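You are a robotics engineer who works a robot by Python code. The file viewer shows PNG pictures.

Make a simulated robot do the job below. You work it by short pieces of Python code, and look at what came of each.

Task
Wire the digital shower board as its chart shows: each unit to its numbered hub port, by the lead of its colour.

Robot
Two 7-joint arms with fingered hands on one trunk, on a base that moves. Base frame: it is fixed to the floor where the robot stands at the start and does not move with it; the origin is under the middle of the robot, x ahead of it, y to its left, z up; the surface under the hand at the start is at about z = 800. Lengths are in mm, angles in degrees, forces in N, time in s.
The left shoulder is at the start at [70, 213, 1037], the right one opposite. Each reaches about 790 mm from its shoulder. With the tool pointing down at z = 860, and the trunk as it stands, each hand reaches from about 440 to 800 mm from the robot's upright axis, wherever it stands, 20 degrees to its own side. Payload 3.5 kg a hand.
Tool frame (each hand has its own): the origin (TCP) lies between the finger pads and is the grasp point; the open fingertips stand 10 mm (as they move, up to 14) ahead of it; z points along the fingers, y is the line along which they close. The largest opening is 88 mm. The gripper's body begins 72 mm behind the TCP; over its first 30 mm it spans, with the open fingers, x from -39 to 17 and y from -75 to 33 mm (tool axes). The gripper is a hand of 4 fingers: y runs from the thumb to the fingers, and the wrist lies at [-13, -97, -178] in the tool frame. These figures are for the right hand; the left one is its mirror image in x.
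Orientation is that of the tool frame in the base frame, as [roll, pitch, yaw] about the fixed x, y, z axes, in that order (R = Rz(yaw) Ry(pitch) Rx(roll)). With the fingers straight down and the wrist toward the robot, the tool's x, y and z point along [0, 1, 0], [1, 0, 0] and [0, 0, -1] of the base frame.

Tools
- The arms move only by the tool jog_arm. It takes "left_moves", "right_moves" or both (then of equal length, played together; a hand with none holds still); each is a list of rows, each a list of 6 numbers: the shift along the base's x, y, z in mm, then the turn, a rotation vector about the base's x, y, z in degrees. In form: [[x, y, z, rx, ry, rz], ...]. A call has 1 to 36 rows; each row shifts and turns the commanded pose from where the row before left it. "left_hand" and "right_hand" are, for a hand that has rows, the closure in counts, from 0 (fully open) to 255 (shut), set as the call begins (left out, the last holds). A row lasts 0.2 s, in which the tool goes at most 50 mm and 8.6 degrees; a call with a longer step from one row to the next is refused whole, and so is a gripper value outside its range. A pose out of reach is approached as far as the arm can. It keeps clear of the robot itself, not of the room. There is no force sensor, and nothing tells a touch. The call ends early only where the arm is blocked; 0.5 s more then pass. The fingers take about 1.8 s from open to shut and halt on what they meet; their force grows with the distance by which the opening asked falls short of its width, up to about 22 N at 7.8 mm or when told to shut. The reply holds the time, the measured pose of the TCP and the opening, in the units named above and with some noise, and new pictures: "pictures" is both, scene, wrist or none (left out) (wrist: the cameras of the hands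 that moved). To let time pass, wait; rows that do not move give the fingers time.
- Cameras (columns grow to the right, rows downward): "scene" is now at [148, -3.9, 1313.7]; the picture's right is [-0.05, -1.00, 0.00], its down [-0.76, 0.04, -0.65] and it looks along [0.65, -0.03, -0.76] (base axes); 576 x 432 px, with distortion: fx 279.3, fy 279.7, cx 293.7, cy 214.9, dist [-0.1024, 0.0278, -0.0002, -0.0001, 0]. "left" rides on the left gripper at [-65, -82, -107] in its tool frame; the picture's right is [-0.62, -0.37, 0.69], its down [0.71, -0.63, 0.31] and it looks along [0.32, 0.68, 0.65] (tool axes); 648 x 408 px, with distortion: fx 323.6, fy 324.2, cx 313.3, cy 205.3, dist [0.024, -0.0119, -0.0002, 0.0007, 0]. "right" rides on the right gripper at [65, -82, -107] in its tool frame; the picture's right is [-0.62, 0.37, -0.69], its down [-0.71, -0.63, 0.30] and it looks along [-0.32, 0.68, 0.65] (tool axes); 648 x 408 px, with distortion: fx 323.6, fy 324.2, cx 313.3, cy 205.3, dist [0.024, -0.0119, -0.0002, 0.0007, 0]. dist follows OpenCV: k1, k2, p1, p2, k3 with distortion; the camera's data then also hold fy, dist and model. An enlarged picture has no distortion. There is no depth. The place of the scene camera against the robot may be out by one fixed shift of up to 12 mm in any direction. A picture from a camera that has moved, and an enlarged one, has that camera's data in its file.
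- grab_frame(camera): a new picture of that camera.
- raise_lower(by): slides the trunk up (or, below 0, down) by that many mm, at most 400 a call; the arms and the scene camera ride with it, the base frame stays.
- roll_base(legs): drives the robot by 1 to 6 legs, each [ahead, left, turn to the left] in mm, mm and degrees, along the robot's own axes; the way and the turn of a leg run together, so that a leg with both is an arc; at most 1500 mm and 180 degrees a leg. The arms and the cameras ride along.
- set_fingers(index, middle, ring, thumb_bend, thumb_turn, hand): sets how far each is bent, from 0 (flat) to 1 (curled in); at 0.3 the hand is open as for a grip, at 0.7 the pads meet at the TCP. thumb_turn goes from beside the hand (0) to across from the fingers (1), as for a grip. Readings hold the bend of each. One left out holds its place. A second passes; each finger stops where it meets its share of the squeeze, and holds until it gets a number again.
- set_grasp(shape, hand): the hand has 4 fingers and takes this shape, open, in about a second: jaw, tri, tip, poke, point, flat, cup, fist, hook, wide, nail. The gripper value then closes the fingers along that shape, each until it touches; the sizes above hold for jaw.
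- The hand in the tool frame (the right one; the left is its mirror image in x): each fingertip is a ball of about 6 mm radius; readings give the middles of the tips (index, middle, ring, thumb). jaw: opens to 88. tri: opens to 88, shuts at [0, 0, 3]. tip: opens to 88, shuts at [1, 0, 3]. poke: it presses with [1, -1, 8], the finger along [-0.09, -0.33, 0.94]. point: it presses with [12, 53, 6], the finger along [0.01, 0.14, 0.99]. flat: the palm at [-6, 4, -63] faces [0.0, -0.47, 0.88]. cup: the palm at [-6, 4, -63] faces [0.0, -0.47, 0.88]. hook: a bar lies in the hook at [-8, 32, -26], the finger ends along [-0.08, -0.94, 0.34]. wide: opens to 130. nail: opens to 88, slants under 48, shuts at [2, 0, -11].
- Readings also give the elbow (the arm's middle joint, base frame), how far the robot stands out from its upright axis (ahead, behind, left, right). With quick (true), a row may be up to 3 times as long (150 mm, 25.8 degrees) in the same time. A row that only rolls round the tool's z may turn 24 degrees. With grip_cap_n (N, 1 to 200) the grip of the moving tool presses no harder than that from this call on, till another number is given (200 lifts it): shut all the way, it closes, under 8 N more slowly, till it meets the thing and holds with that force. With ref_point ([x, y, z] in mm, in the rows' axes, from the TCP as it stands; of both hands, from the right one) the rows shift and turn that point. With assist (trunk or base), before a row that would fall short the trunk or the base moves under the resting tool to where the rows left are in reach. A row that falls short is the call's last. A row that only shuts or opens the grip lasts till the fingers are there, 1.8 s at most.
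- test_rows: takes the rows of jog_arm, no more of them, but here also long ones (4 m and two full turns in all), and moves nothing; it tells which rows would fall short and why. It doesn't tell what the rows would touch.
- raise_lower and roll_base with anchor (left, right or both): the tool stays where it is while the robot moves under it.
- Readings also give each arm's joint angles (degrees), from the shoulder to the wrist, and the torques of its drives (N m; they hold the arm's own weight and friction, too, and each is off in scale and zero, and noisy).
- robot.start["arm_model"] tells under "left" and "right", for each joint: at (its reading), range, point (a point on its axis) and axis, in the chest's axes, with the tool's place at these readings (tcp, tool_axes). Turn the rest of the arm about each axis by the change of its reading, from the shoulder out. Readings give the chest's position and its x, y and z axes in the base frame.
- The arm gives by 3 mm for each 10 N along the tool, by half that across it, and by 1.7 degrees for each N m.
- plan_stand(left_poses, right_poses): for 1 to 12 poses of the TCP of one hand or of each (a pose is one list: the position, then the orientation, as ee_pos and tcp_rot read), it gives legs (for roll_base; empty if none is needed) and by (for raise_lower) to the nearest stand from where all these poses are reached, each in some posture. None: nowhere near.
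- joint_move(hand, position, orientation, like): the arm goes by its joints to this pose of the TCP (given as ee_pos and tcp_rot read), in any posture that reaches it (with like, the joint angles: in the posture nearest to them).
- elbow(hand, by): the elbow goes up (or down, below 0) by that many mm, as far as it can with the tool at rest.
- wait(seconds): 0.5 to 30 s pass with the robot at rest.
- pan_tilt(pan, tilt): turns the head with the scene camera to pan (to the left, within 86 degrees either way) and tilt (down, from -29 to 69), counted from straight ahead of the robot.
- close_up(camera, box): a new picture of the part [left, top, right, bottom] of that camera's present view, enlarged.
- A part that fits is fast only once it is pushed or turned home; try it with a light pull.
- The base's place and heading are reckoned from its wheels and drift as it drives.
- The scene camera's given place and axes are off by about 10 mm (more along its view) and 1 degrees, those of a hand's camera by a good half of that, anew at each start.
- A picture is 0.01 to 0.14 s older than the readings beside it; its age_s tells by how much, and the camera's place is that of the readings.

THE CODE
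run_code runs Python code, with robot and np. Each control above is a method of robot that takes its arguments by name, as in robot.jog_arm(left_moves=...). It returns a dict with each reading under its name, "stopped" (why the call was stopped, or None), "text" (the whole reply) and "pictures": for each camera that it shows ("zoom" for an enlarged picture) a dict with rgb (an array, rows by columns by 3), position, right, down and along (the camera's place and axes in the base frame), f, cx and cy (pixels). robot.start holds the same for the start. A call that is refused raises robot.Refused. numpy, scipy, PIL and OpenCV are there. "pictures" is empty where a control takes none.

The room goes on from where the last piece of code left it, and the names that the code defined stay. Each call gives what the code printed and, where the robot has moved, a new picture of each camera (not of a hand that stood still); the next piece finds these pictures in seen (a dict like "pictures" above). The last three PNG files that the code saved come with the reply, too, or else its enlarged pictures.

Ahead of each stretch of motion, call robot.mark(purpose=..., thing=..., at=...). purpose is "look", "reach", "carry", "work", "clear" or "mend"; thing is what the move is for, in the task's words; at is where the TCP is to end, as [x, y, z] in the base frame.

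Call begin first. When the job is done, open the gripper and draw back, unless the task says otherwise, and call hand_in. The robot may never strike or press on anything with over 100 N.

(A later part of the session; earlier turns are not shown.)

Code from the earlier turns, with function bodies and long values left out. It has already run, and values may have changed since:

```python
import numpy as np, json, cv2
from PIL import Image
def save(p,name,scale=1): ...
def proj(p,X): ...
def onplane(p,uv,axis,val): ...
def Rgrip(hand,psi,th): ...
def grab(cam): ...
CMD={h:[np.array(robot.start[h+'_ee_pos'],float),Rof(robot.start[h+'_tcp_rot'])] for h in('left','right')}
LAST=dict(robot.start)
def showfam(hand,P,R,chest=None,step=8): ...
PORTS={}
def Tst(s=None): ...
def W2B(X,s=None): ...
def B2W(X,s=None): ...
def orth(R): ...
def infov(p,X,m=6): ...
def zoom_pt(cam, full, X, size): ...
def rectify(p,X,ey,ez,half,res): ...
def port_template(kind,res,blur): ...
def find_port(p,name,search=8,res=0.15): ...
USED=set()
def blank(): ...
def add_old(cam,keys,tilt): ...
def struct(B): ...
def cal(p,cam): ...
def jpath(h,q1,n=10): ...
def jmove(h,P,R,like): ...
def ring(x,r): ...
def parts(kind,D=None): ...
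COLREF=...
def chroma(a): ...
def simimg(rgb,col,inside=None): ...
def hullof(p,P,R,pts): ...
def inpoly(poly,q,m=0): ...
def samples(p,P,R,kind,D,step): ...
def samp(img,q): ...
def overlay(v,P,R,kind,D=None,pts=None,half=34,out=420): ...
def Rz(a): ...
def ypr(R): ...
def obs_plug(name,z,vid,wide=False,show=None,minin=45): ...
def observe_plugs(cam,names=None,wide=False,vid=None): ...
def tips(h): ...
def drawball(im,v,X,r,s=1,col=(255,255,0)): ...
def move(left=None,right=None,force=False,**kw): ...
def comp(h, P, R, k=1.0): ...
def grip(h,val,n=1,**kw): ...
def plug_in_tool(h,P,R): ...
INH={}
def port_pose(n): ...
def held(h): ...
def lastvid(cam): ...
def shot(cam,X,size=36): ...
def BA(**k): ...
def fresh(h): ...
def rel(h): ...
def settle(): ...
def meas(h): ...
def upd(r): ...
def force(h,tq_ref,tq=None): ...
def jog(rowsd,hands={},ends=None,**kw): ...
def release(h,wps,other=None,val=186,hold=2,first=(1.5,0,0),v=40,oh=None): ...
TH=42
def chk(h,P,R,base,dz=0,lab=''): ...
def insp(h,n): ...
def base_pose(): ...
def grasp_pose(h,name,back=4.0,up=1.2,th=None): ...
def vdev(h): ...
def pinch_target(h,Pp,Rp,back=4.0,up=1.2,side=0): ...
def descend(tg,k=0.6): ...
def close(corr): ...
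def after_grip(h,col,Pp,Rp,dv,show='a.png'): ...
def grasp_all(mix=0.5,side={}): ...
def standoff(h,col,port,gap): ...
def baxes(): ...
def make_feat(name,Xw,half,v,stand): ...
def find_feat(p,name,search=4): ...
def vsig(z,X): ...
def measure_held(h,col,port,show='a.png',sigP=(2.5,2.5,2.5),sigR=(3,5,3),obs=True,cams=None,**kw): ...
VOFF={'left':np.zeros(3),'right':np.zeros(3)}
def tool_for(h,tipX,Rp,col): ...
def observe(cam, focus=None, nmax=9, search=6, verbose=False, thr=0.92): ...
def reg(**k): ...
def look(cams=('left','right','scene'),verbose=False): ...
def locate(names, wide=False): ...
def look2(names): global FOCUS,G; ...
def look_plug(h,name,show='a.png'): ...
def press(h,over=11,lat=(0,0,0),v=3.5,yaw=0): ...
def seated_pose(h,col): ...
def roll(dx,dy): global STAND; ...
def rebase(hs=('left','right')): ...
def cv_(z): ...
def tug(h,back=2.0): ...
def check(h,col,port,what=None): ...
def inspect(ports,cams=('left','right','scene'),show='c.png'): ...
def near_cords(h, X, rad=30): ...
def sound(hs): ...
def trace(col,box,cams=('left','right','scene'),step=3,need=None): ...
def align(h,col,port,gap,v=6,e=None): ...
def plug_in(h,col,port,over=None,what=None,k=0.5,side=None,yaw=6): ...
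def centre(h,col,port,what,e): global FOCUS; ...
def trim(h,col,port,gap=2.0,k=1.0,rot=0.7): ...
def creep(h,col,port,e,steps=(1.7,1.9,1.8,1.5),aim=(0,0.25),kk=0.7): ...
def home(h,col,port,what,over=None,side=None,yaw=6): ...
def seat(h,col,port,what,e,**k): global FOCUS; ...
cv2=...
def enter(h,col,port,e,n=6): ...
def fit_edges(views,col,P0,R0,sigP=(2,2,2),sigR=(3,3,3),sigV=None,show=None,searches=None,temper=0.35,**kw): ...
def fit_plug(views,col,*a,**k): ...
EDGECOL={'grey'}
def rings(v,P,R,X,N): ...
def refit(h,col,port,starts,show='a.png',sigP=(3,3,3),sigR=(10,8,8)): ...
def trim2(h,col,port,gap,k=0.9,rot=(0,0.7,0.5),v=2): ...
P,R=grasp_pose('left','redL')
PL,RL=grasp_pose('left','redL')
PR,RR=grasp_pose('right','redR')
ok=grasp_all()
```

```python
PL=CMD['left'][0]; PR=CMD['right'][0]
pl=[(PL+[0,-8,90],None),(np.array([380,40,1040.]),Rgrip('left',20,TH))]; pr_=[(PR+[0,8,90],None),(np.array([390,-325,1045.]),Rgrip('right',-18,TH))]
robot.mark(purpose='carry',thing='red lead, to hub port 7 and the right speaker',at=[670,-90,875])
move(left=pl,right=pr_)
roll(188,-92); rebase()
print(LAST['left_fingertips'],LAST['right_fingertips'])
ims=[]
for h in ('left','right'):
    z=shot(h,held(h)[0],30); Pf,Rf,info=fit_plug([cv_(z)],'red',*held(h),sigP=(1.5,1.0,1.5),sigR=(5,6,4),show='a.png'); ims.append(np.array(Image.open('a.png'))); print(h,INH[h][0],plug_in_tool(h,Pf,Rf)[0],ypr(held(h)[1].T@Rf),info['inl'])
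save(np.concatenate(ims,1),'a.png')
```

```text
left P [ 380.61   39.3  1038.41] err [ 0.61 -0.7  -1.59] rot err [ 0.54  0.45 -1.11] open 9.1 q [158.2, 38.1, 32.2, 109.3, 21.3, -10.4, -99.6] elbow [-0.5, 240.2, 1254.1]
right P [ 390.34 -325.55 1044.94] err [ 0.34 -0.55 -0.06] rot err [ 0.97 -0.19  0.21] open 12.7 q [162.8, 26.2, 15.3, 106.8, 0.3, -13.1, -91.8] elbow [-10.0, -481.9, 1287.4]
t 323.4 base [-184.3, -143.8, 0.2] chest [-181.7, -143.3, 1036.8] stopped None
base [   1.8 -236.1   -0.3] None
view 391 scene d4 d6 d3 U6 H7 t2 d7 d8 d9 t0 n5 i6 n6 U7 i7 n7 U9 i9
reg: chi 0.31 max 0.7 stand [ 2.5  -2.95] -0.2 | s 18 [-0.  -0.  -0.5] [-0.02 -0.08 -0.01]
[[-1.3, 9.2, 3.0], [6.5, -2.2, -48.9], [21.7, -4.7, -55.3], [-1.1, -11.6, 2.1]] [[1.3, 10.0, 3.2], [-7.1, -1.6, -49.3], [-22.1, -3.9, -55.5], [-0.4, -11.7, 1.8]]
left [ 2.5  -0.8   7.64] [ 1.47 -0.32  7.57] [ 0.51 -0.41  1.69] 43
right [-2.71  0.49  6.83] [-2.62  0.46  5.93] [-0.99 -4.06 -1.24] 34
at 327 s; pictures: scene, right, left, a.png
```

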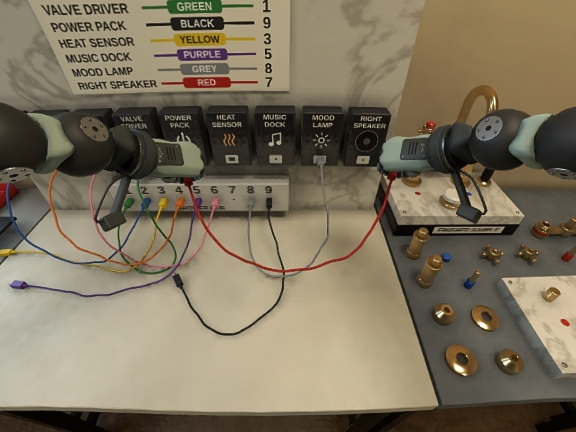

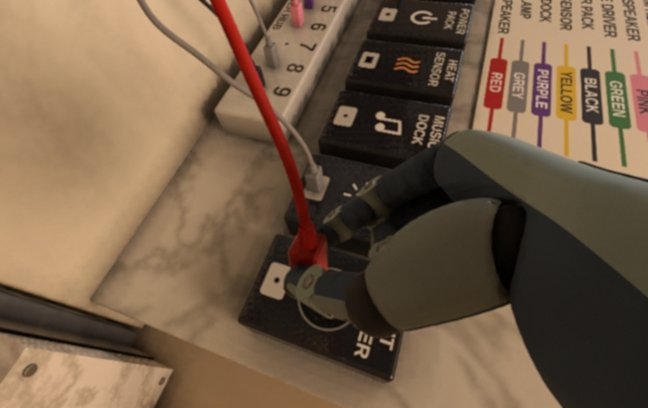

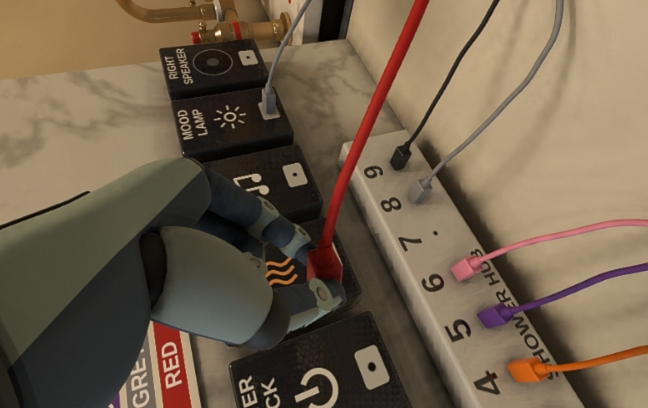

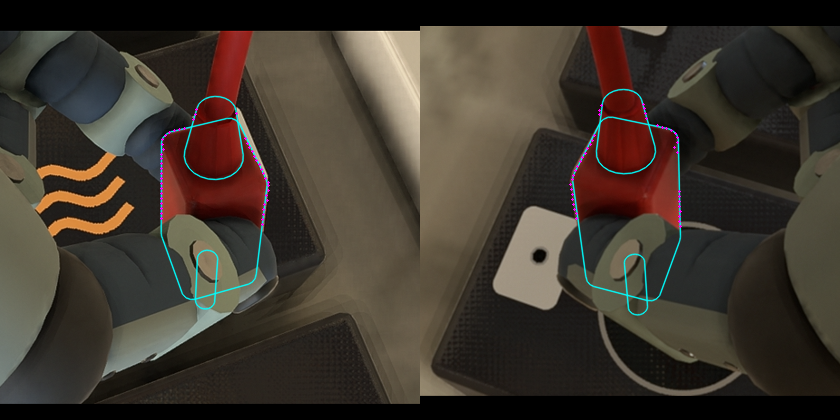

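```python
for h in ('left','right'):
    z=shot(h,held(h)[0],30); Pf,Rf,info=fit_plug([cv_(z)],'red',*held(h),sigP=(1.0,0.8,1.0),sigR=(4,5,3)); INH[h]=plug_in_tool(h,Pf,Rf)
Ps,Rs=standoff('left','red','H7',9); Pu,Ru=standoff('right','red','U9',36); Pu=Pu+[0,0,22]
move(left=[(Ps+[-32,4,62],Rs),(Ps+[-12,0,18],Rs),(Ps+[0,0,0],Rs)],right=[(Pu,Ru)],v=38,rad=30)
FOCUS=[W2B(PORTS['H7'])]
e=measure_held('left','red','H7',sigP=(2,2,2),sigR=(4,6,3))
inspect(['H8'])
```

```text
left P [673.29 -94.12 877.35] err [ 0.63 -0.81  1.38] rot err [ 0.51  0.21 -1.  ] open 9.1 q [119.1, 29.4, 33.4, 78.1, -6.5, -22.1, -119.2] elbow [319.0, 110.0, 1144.9]
right P [ 645.3  -403.18 1013.45] err [ 1.19  0.35 -0.83] rot err [1.08 0.02 0.51] open 12.7 q [140.2, 27.6, 20.5, 79.9, -15.5, -34.5, -101.6] elbow [257.5, -575.4, 1226.3]
t 329.2 base [1.8, -236.1, -0.3] chest [6.3, -233.9, 1037.3] stopped None
reg: chi 0.46 max 1.8 stand [ 2.55 -2.98] -0.24 | l 3 [-0.2  0.1 -0.5] [ 0.06 -0.06  0.05] r 10 [-0.1 -0.1 -0.4] [-0.08  0.03 -0.  ] s 5 [ 0.4 -0.1 -0.2] [-0.   -0.04 -0.02]
red H7 TIP [-9.9   0.29  1.42] ypr [ 0.7  0.3 -2.6] in tool [ 1.  -1.4  6.2] chg [-0.6 -0.7 -1.4] n 98 125 sd [0.3 0.3 0.3 0.8 0.3 0.7] sv [0.6 0.3 0.3] off [ 0.1  0.1 -0.1 -0.2  0.2 -0.2]
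H8 grey gap 0.70 +-0.1 lat [0.59 0.15] [ 1.7  0.8 -0.4] ['l', 'r', 's'] 195
at 330 s; pictures: scene, right, left, a.png, c.png
```

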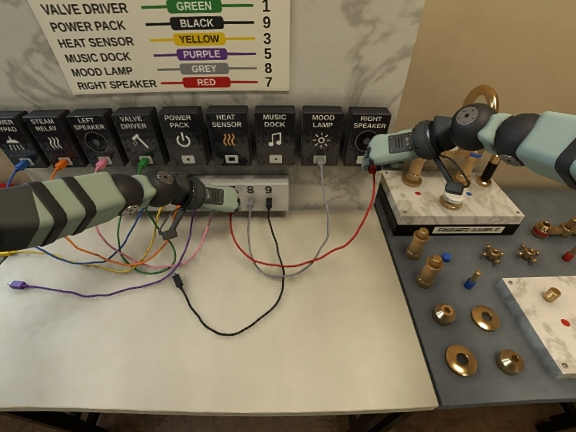

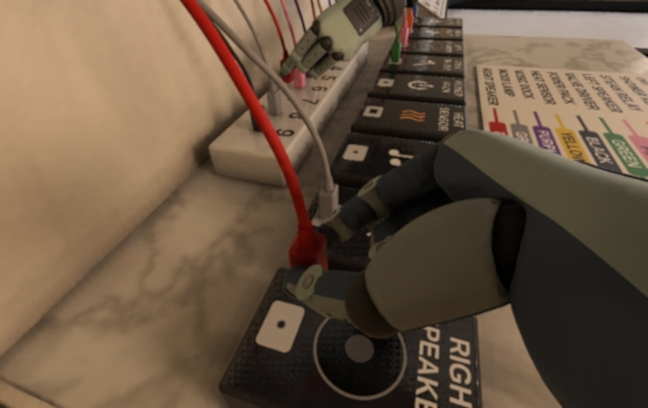

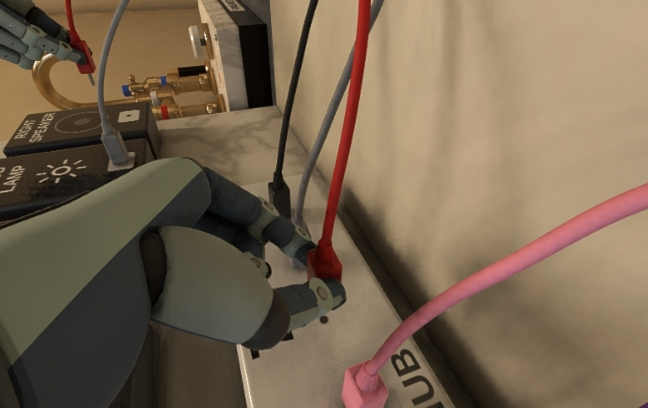

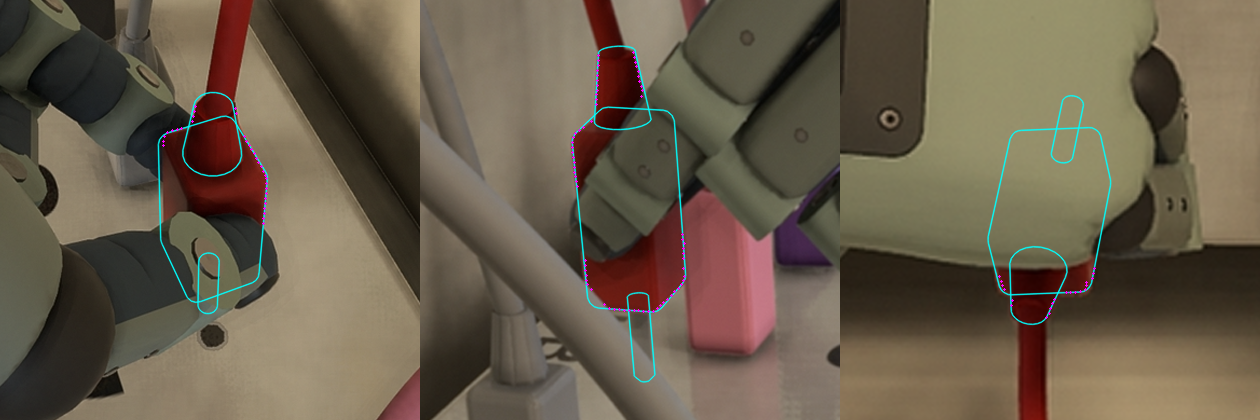

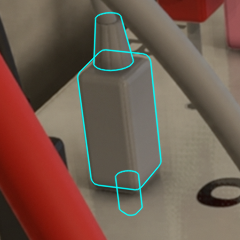

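```python
robot.mark(purpose='work',thing='red lead, plug into hub port 7',at=[float(x) for x in (W2B(PORTS['H7'])+[-20,0,4]).round()])
align('left','red','H7',4.0,e=e); e=measure_held('left','red','H7',sigP=(1.5,1.5,1.5),sigR=(2,3,1),show='b.png')
EDGECOL.add('red'); e=measure_held('left','red','H7',sigP=(1.5,1.5,1.5),sigR=(3,3,2),obs=False)
```

```text
reg: chi 0.53 max 1.8 stand [ 2.52 -3.05] -0.24 | l 4 [-0.1  0.4 -0. ] [ 0.03 -0.14  0.  ] r 11 [-0.1 -0.1 -0.4] [-0.08  0.06 -0.  ] s 5 [ 0.3 -0.2 -0.2] [-0.01 -0.03 -0.03]
red H7 TIP [-4.78 -0.79 -0.85] ypr [ 0.1  0.2 -0.7] in tool [ 0.8 -1.7  5.9] chg [-0.2 -0.3 -0.3] n 83 108 sd [0.2 0.2 0.2 0.9 0.3 0.6] sv [0.3 0.2 0.3] off [-0.1  0.  -0.1 -0.1 -0.  -0.1]
red H7 TIP [-4.82 -0.99 -1.26] ypr [-0.4  0.5  1.2] in tool [ 0.6 -1.7  6. ] chg [-0.2 -0.   0.2] n 134 326 sd [0.1 0.1 0.1 0.2 0.1 0.1] sv [0.3 0.2 0.3] off [ 0.1 -0.1  0.1 -0.1  0.  -0. ]
at 331 s; pictures: scene, left, b.png, a.png
```

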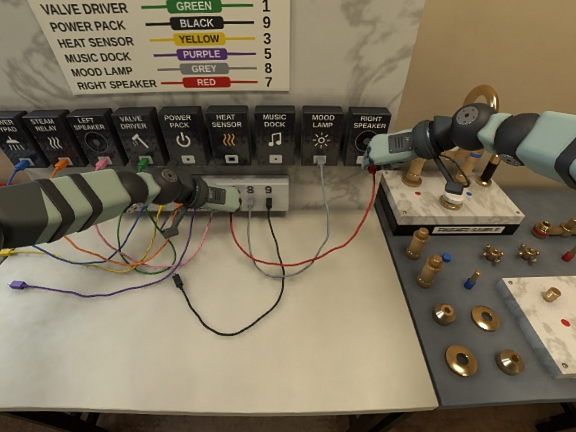

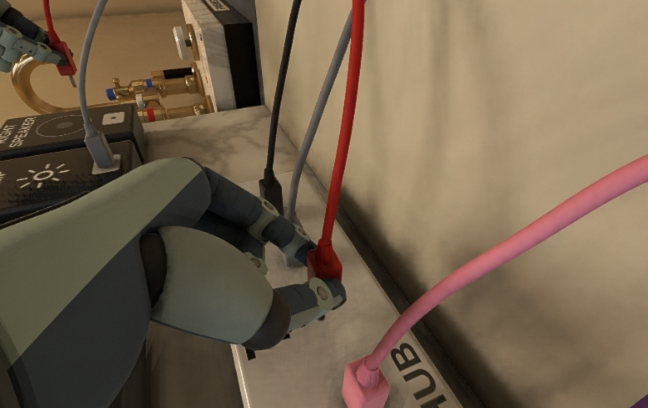

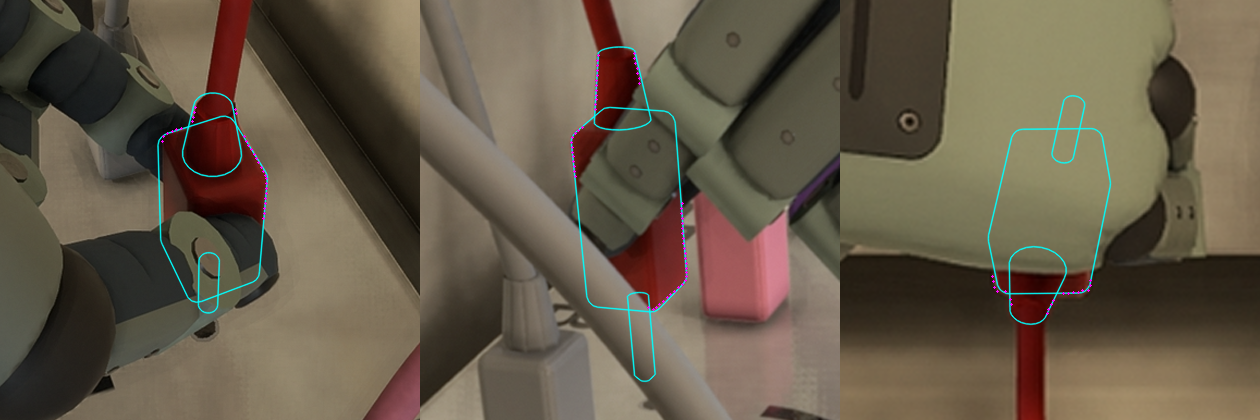

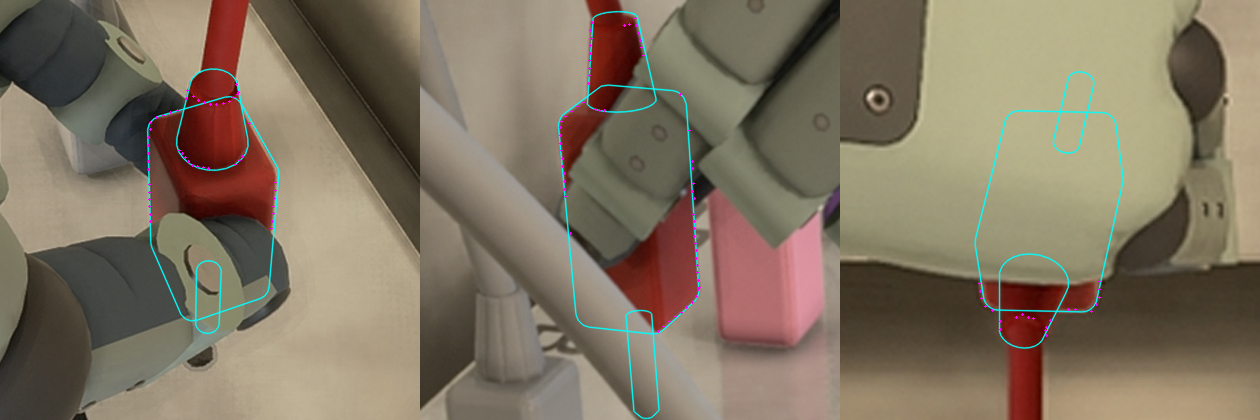

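```python
EDGECOL.discard('red')
ok,e=enter('left','red','H7',np.array([-4.8,-0.9,-1.05])); print(ok)
```

```text
reg: chi 0.56 max 1.8 stand [ 2.33 -2.79] -0.23 | l 4 [ 0.5 -1.  -0.1] [-0.   -0.14  0.04] r 11 [-0.2  0.1 -0.4] [-0.08  0.06  0.01] s 5 [ 0.3 -0.1 -0.2] [ 0.   -0.03 -0.01]
red H7 TIP [-1.95  0.46 -0.44] ypr [-0.6 -0.2  0.7] in tool [ 1.2 -1.5  6.3] chg [0.6 0.3 0.3] n 90 109 sd [0.2 0.2 0.2 1.  0.3 0.4] sv [0.3 0.2 0.3] off [-0.1  0.  -0.1 -0.1 -0.  -0.1]
reg: chi 0.62 max 1.9 stand [ 2.43 -2.64] -0.25 | l 4 [-0.5 -1.3 -0.1] [ 0.01 -0.1   0.01] r 10 [-0.3  0.4 -0.3] [-0.08  0.06 -0.01] s 5 [ 0.4 -0.1 -0.2] [ 0.01 -0.03 -0.  ]
red H7 TIP [ 2.27 -0.    0.23] ypr [-1.  -1.   0.3] in tool [ 1.2 -1.8  5.6] chg [-0.  -0.3 -0.8] n 87 103 sd [0.2 0.2 0.2 1.  0.3 0.6] sv [0.3 0.3 0.3] off [-0.1  0.  -0.1 -0.  -0.1  0. ]
True
at 335 s; pictures: scene, left, a.png
```

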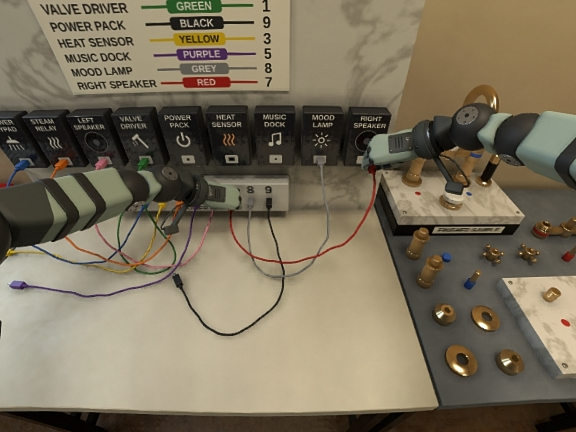

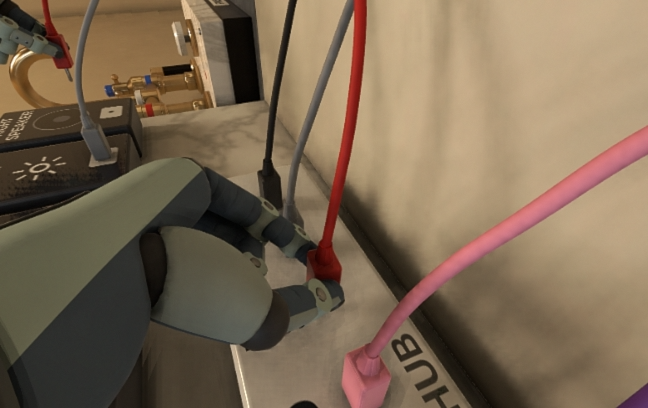

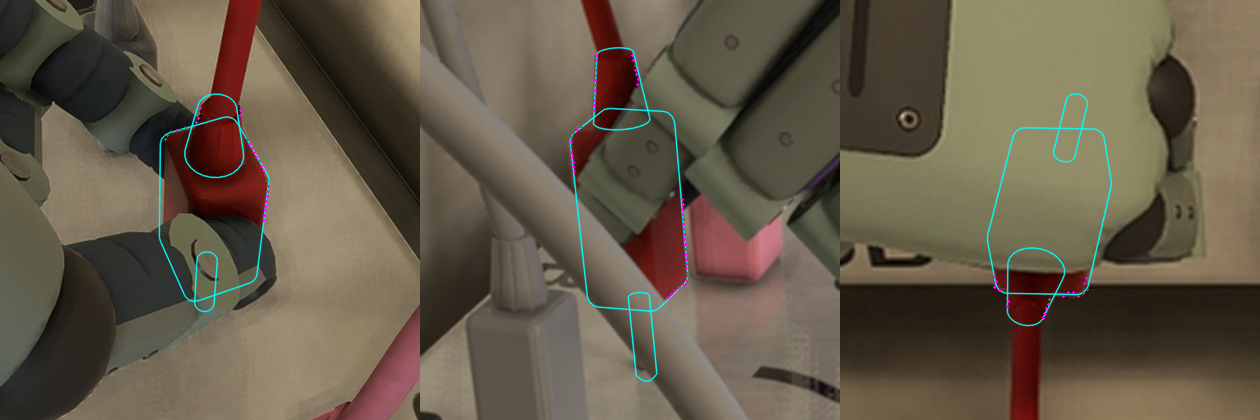

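```python
print(home('left','red','H7','hub port 7',over=8.5,yaw=4))
```

```text
force [11.39  1.4   0.05] err [-6.25 -1.28 -0.28] [-1.3, 9.2, 3.0] [-2.9, -11.2, 1.1]
reg: chi 0.60 max 1.9 stand [ 2.39 -2.36] -0.26 | l 4 [-0.4 -0.2  0.3] [-0.01 -0.22  0.08] r 7 [ 0.4 -1.3  0.2] [ 0.02 -0.15 -0.1 ] s 7 [ 0.3 -0.1 -0.3] [ 0.05 -0.03  0.01]
red H7 TIP [14.45 -0.21  0.88] ypr [-0.2 -0.6  1.1] in tool [-0.8 -1.7  4.7] chg [-1.9  0.1 -0.9] n 89 107 sd [0.2 0.2 0.2 1.1 0.2 0.5] sv [0.3 0.3 0.3] off [ 0.  -0.1 -0.  -0.1 -0.  -0.1]
pull force [-3.85  3.13  1.15] err [ 0.29 -0.11 -0.97]
reg: chi 0.57 max 1.9 stand [ 2.3  -2.16] -0.27 | l 3 [0.1 0.1 0.4] [ 0.17 -0.08  0.07] r 9 [-0.1  0.2 -0.2] [ 0.02  0.1  -0.05] s 6 [ 0.3  0.1 -0.3] [ 0.04 -0.04  0.02]
red H7 TIP [13.84 -0.4   0.66] ypr [-1.8 -0.2  4. ] in tool [ 1.8 -1.6  6.2] chg [2.6 0.1 1.5] n 81 101 sd [0.2 0.2 0.2 1.  0.4 0.7] sv [0.3 0.3 0.3] off [-0.1  0.  -0.2 -0.1 -0.1 -0.1]
HOLDS
True
at 339 s; pictures: scene, left, a.png
```

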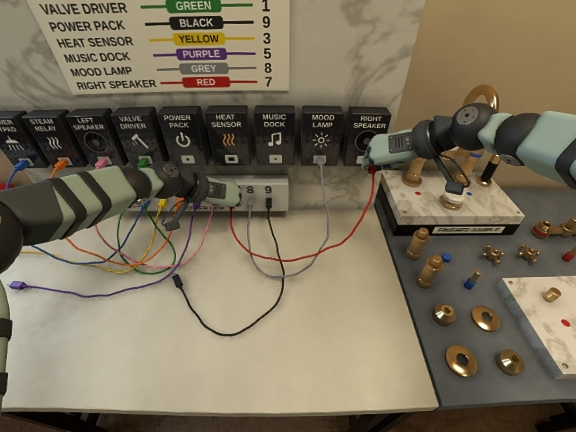

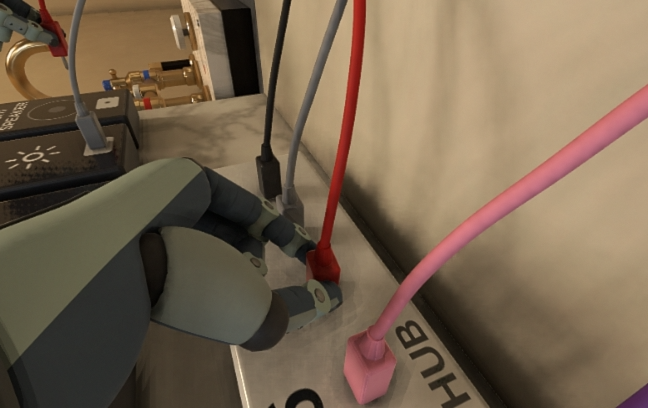

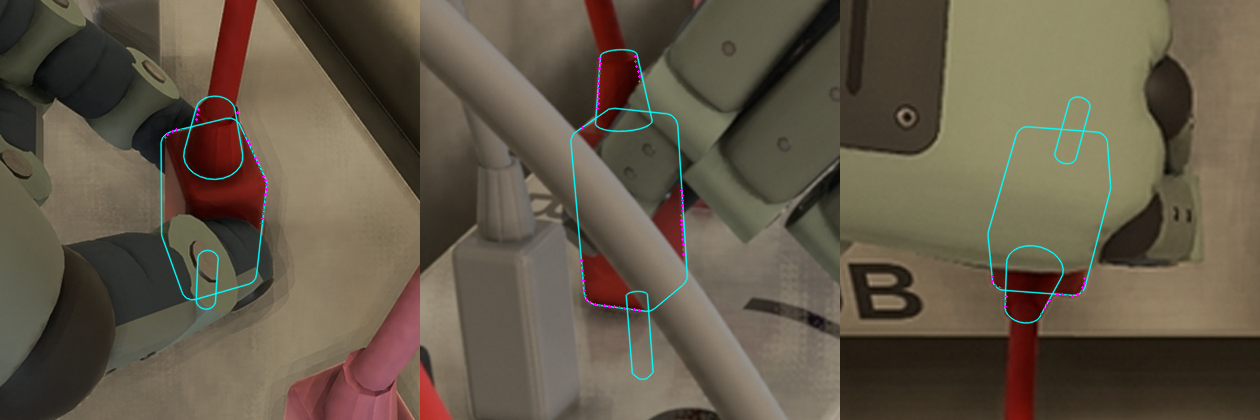

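```python
USED.add('H7'); FOCUS=[W2B(PORTS['U9'])]
e=measure_held('right','red','U9',sigP=(2,1.5,2),sigR=(4,6,3),show='b.png')
```

```text
reg: chi 0.56 max 1.9 stand [ 2.23 -2.18] -0.26 | l 3 [0.1 0.1 0.4] [ 0.17 -0.08  0.07] r 10 [-0.1  0.1 -0.2] [ 0.01  0.1  -0.04] s 12 [ 0.5  0.5 -0.4] [ 0.01 -0.03  0.01]
red U9 TIP [-35.35  -1.5   21.68] ypr [-1.7 -2.6  0.5] in tool [-1.5 -0.   5.4] chg [ 1.1 -0.6 -0.6] n 162 171 sd [0.2 0.2 0.1 0.4 0.2 0.6] sv [0.2 0.2 0.3] off [ 0.1  0.   0.1 -0.2 -0.1 -0.1]
at 339 s; pictures: b.png
```

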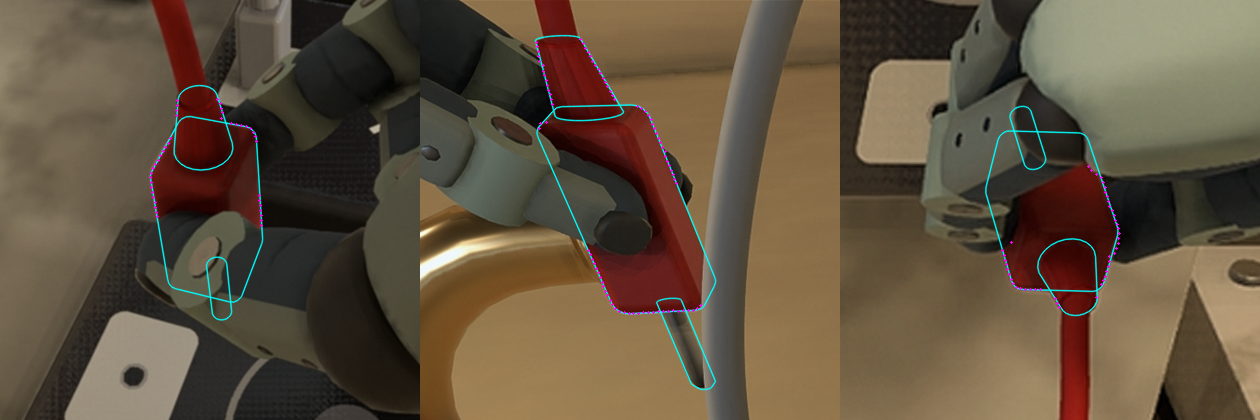

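```python
robot.mark(purpose='clear',thing='red lead in hub port 7',at=[590,-105,1055])
release('left',[(np.array([590,-105,1055.]),Rgrip('left',0,TH))],other=[comp('right',*standoff('right','red','U9',6),0.7)])
e=measure_held('right','red','U9',sigP=(1.5,1.5,1.5),sigR=(3,4,2))
```

```text
left P [ 590.81 -106.13 1055.15] err [ 0.81 -1.13  0.15] rot err [ 0.73  0.32 -0.82] open 22.9 q [150.1, 33.8, 35.4, 96.2, 9.5, -27.0, -109.6] elbow [222.4, 126.0, 1246.0]
right P [ 673.79 -402.44  993.61] err [-0.22  0.56 -0.09] rot err [1.14 0.14 0.24] open 12.1 q [130.6, 25.2, 23.9, 67.0, -17.4, -41.5, -99.8] elbow [293.9, -564.2, 1192.7]
t 342.2 base [1.8, -236.1, -0.3] chest [7.2, -234.2, 1036.9] stopped None
reg: chi 1.77 max 18.9 stand [ 2.24 -2.27] -0.23 | l 7 [ 0.3  0.4 -0.3] [-0.06 -0.08  0.08] r 9 [-1.1  0.7 -0.7] [-0.03  0.17 -0.06] s 12 [ 0.5  0.4 -0.3] [-0.01 -0.02  0.02]
red U9 TIP [-7.91  1.22  1.04] ypr [ 0.7 -1.2 -1.2] in tool [-2.  -0.   5.4] chg [-0.5 -0.   0. ] n 135 170 sd [0.2 0.2 0.2 0.7 0.2 0.4] sv [0.2 0.2 0.3] off [ 0.1  0.1  0.  -0.2 -0.1 -0. ]
at 342 s; pictures: scene, right, left, a.png
```

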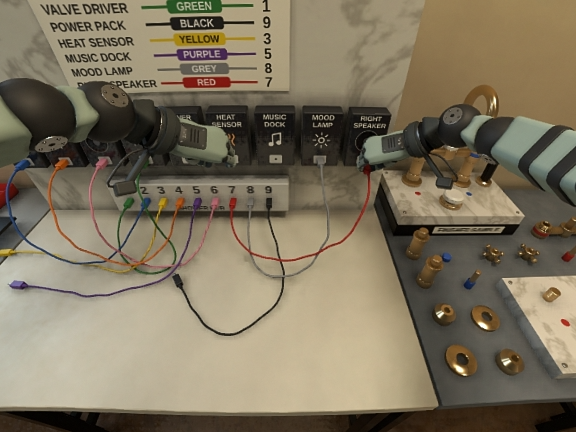

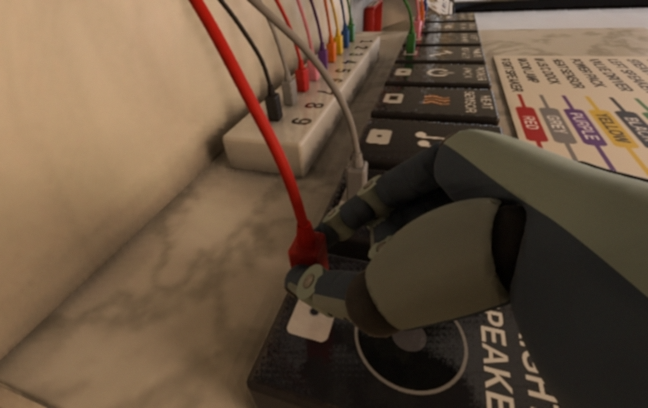

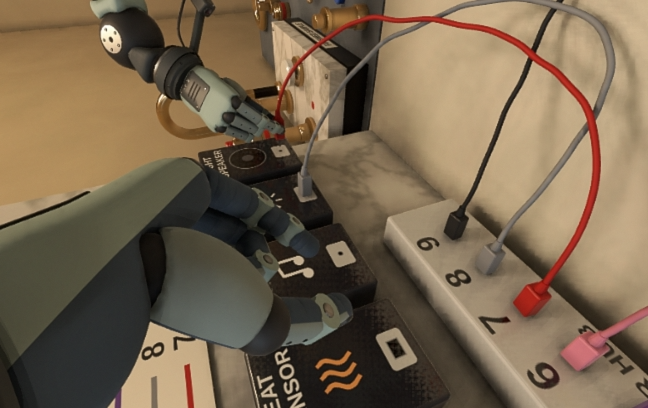

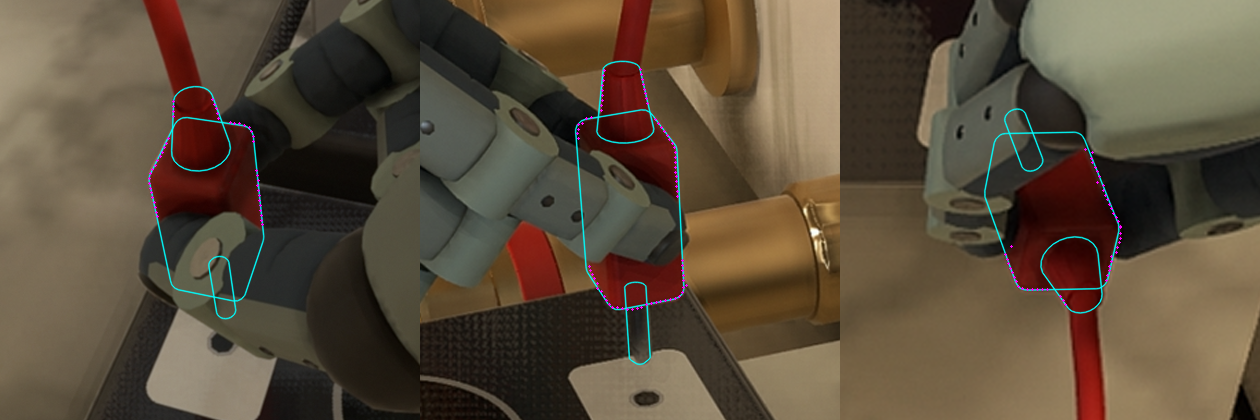

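```python
robot.mark(purpose='work',thing='red lead, plug into the right speaker',at=[float(x) for x in (W2B(PORTS['U9'])+[-20,0,4]).round()])
trim2('right','red','U9',3.0,k=0.95,rot=(0,0.7,0.7)); e=measure_held('right','red','U9',sigR=(2,3,1))
ok,e=enter('right','red','U9',e); print(ok)
```

```text
trim [ 4.69 -0.92 -0.53] [ 0.    0.84 -0.49]
reg: chi 1.68 max 18.9 stand [ 2.04 -2.36] -0.21 | l 7 [ 0.3  0.3 -0.3] [-0.06 -0.07  0.1 ] r 11 [-0.5  0.3 -0.5] [ 0.03 -0.05 -0.03] s 12 [ 0.4  0.3 -0.3] [-0.01 -0.02  0.02]
red U9 TIP [-2.54 -0.81  1.7 ] ypr [-0.3 -1.  -0.7] in tool [-2.2 -0.   4.9] chg [-0.2  0.  -0.5] n 149 174 sd [0.2 0.2 0.2 0.6 0.2 0.4] sv [0.2 0.2 0.3] off [-0.   0.  -0.1 -0.2 -0.2 -0. ]
reg: chi 1.60 max 18.9 stand [ 1.88 -2.66] -0.21 | l 7 [ 0.1  0.  -0.3] [-0.07 -0.07  0.09] r 10 [ 0.6  0.  -0.8] [ 0.02 -0.02  0.04] s 12 [ 0.3  0.1 -0.3] [-0.01 -0.01  0.01]
red U9 TIP [-1.47  0.13 -0.2 ] ypr [-0.4 -0.8 -0.3] in tool [-2.1  0.1  5. ] chg [0.1 0.1 0.1] n 147 174 sd [0.2 0.2 0.2 0.6 0.2 0.4] sv [0.2 0.2 0.3] off [-0.   0.  -0.1 -0.2 -0.2 -0. ]
reg: chi 1.58 max 18.9 stand [ 1.8  -2.76] -0.21 | l 6 [ 0.3  0.1 -0.3] [-0.09 -0.04  0.04] r 11 [ 0.  -0.1 -0.3] [-0.04 -0.13 -0.01] s 12 [ 0.2  0.  -0.2] [-0.02 -0.01  0.  ]
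red U9 TIP [ 1.46 -0.31  0.51] ypr [-0.4 -1.2  0.3] in tool [-2.4 -0.1  5. ] chg [-0.3 -0.2 -0.1] n 144 173 sd [0.2 0.2 0.2 0.7 0.2 0.4] sv [0.2 0.3 0.3] off [-0.   0.  -0.2 -0.3 -0.2 -0. ]
True
at 347 s; pictures: scene, right, a.png
```

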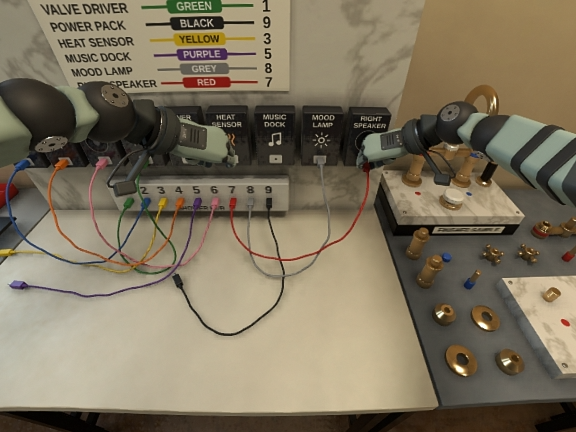

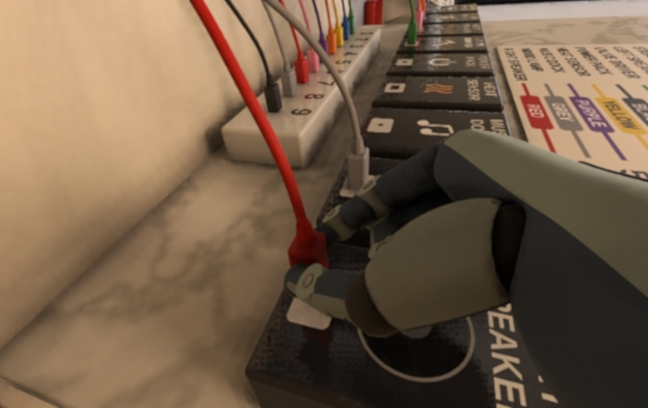

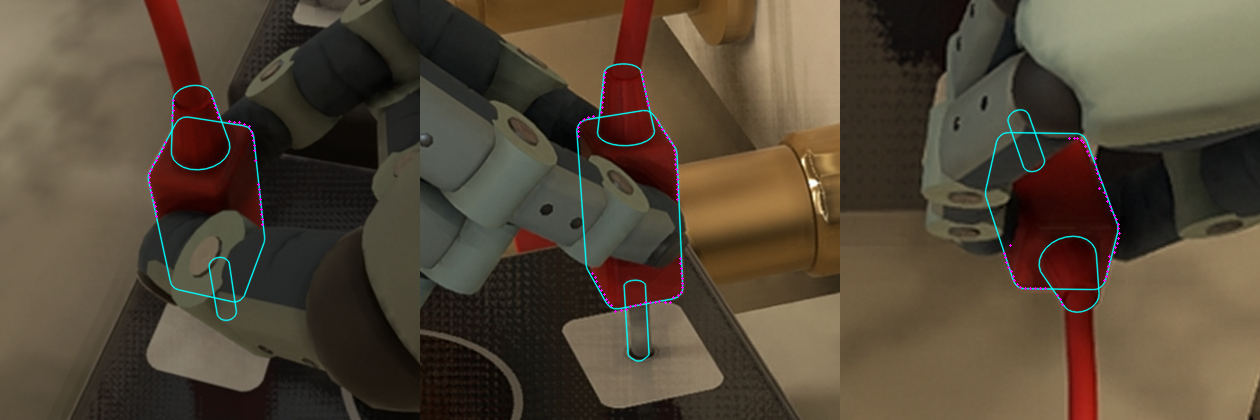

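```python
print(home('right','red','U9','the right speaker',over=8.0,yaw=4))
```

```text
force [17.33 -0.21 -0.03] err [-6.78  2.51  0.39] [0.8, 11.0, 4.1] [4.3, -9.7, 1.0]
reg: chi 1.92 max 27.3 stand [ 1.73 -2.65] -0.21 | l 6 [-1.3  0.1 -0.4] [-0.11  0.01 -0.17] r 5 [ 0.7 -0.8  0.3] [-0.05 -0.13 -0.14] s 10 [ 0.1  0.1 -0. ] [-0.    0.    0.01]
red U9 TIP [14.01  0.56  0.31] ypr [-0.6  0.1  3. ] in tool [0.8 1.  3.8] chg [ 3.1  1.  -1.2] n 143 176 sd [0.2 0.2 0.2 0.6 0.2 0.5] sv [0.2 0.3 0.3] off [-0.1  0.1 -0.2 -0.4 -0.4 -0. ]
pull force [-1.56  0.44  1.08] err [-1.59 -0.21 -2.35]
reg: chi 1.94 max 27.3 stand [ 1.72 -2.68] -0.2 | l 6 [-0.3  0.2 -0.2] [-0.07  0.04 -0.05] r 12 [-0.5  0.2  0.1] [-0.   -0.13 -0.02] s 10 [ 0.1  0.1 -0.1] [-0.02 -0.    0.01]
red U9 TIP [13.99 -0.32 -0.1 ] ypr [ 1.2  0.9 -7.8] in tool [-5.7 -0.2  4.8] chg [-6.4 -1.2  1. ] n 137 157 sd [0.2 0.2 0.2 0.6 0.2 0.4] sv [0.2 0.3 0.3] off [-0.   0.  -0.2 -0.2 -0.2 -0. ]
HOLDS
True
at 350 s; pictures: scene, right, a.png
```

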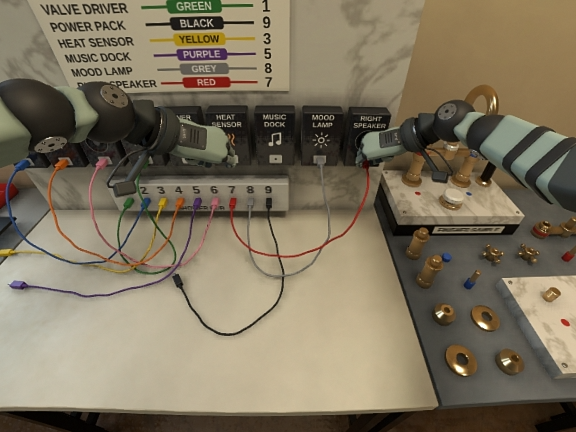

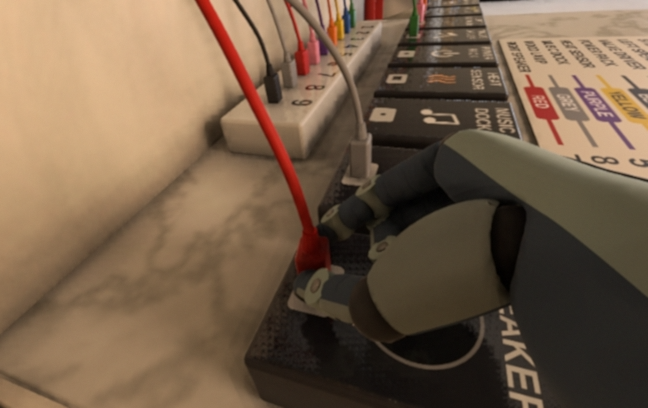

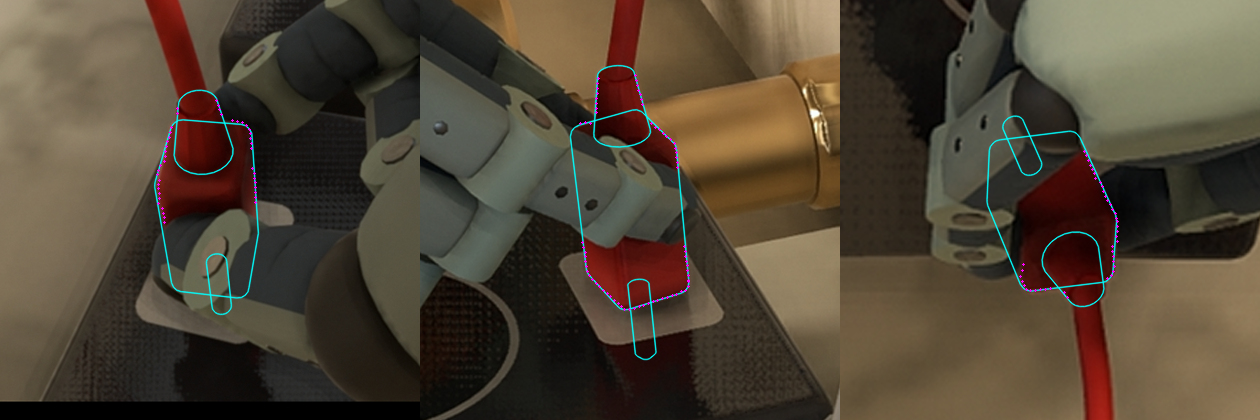

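```python
USED.add('U9')
robot.mark(purpose='clear',thing='red lead in the right speaker',at=[595,-400,1055])
release('right',[(np.array([595,-400,1055.]),Rgrip('right',0,TH))],first=(2.0,0,0))
look(); inspect(['U9','U8','H7','H8','H9'],show='a.png')
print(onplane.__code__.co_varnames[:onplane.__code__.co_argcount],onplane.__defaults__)
zs=cal(grab('scene'),'scene')
for n,uv in (('blackL',(179,281)),('purpleL',(18,285)),('yellowL',(5,253))):
    print(n,B2W(onplane(zs,np.array(uv,float),805.7)))
```

```text
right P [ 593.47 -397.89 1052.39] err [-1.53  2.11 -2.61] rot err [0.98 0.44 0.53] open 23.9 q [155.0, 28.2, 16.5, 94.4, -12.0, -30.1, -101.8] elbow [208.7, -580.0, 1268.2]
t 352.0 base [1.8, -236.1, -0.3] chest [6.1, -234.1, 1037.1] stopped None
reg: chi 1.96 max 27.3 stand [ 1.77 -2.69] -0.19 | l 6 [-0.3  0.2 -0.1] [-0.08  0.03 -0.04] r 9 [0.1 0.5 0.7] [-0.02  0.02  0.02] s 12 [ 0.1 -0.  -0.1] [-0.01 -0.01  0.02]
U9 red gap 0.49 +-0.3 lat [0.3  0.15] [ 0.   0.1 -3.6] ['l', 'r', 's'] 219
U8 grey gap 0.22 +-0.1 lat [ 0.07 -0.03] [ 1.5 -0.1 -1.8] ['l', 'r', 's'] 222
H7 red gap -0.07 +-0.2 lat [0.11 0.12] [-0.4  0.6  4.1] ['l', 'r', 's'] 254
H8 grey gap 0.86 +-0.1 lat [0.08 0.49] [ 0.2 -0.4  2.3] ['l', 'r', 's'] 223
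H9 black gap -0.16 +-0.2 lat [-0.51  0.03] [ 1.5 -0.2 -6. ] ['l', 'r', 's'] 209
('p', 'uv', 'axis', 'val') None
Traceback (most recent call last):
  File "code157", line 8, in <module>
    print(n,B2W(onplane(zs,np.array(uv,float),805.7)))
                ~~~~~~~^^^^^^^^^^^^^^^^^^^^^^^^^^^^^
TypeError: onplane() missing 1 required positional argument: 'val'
at 352 s; pictures: scene, right, a.png
```

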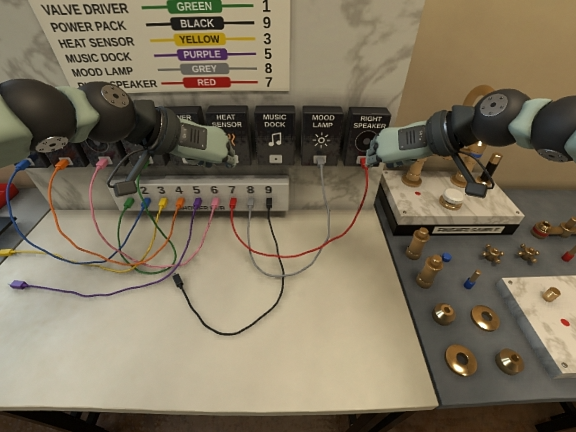

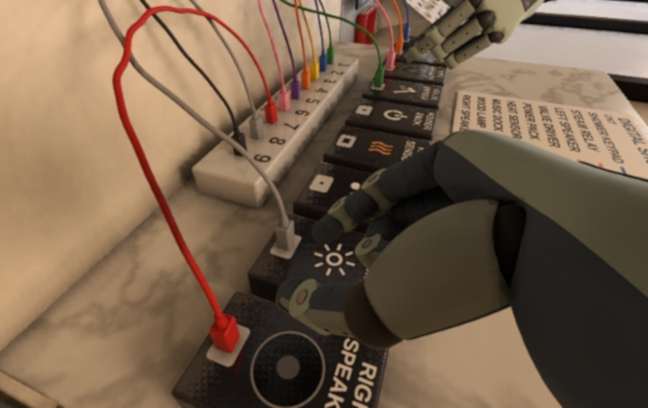

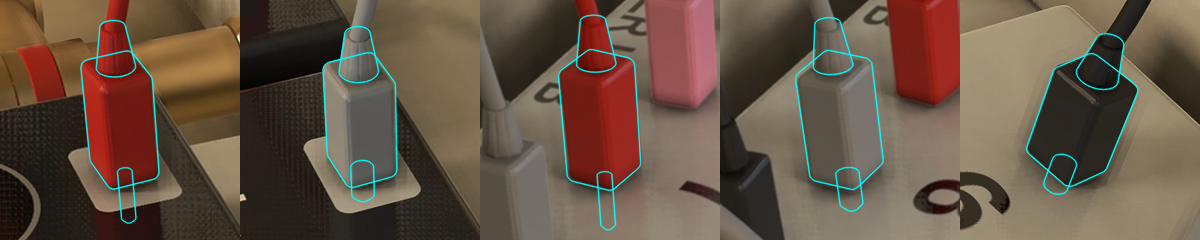

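```python
keep=set(EDGECOL); EDGECOL|=set(COLREF)
inspect(['H5','H6','H7','H8','H9','U8','U9'],show='a.png')
EDGECOL=keep
def crop(c,P,half,out=450,gam=0.7):
    z=shot(c,P,half*1.15); v=cv_(z); im=np.clip(255*(v['rgb']/255.)**gam*1.15,0,255).astype(np.uint8); uv=proj(v,P)[0]; s=out/(2*half*v['f']/((P-v['position'])@v['along']))
    return cv2.warpAffine(im,np.array([[s,0,out/2-s*uv[0]],[0,s,out/2-s*uv[1]]]),(out,out),flags=cv2.INTER_CUBIC)
save(np.concatenate([np.concatenate([crop(c,W2B(PORTS[n])-[6,0,0],18,380) for n in('H7','H8','H9')],1) for c in('left','right')],0),'b.png')
```

```text
H5 purple gap 0.11 +-0.1 lat [0.1  0.25] [  0.3   0.2 -12.5] ['r', 's'] 175
H6 pink gap 0.67 +-0.1 lat [-0.2   0.37] [ 0.4 -0.7 -0.6] ['l', 'r', 's'] 267
H7 red gap -0.23 +-0.1 lat [0.14 0.07] [-0.4  0.8  4.4] ['l', 'r', 's'] 297
H8 grey gap 0.86 +-0.1 lat [0.07 0.49] [ 0.2 -0.4  2.3] ['l', 'r', 's'] 223
H9 black gap -0.29 +-0.1 lat [-0.56 -0.08] [ 1.2  0.4 -3. ] ['l', 'r', 's'] 248
U8 grey gap 0.22 +-0.1 lat [ 0.08 -0.04] [ 1.5 -0.1 -1.8] ['l', 'r', 's'] 225
U9 red gap 0.49 +-0.1 lat [0.3  0.14] [-0.2 -0.  -3.2] ['l', 'r', 's'] 226
at 352 s; pictures: a.png, b.png
```

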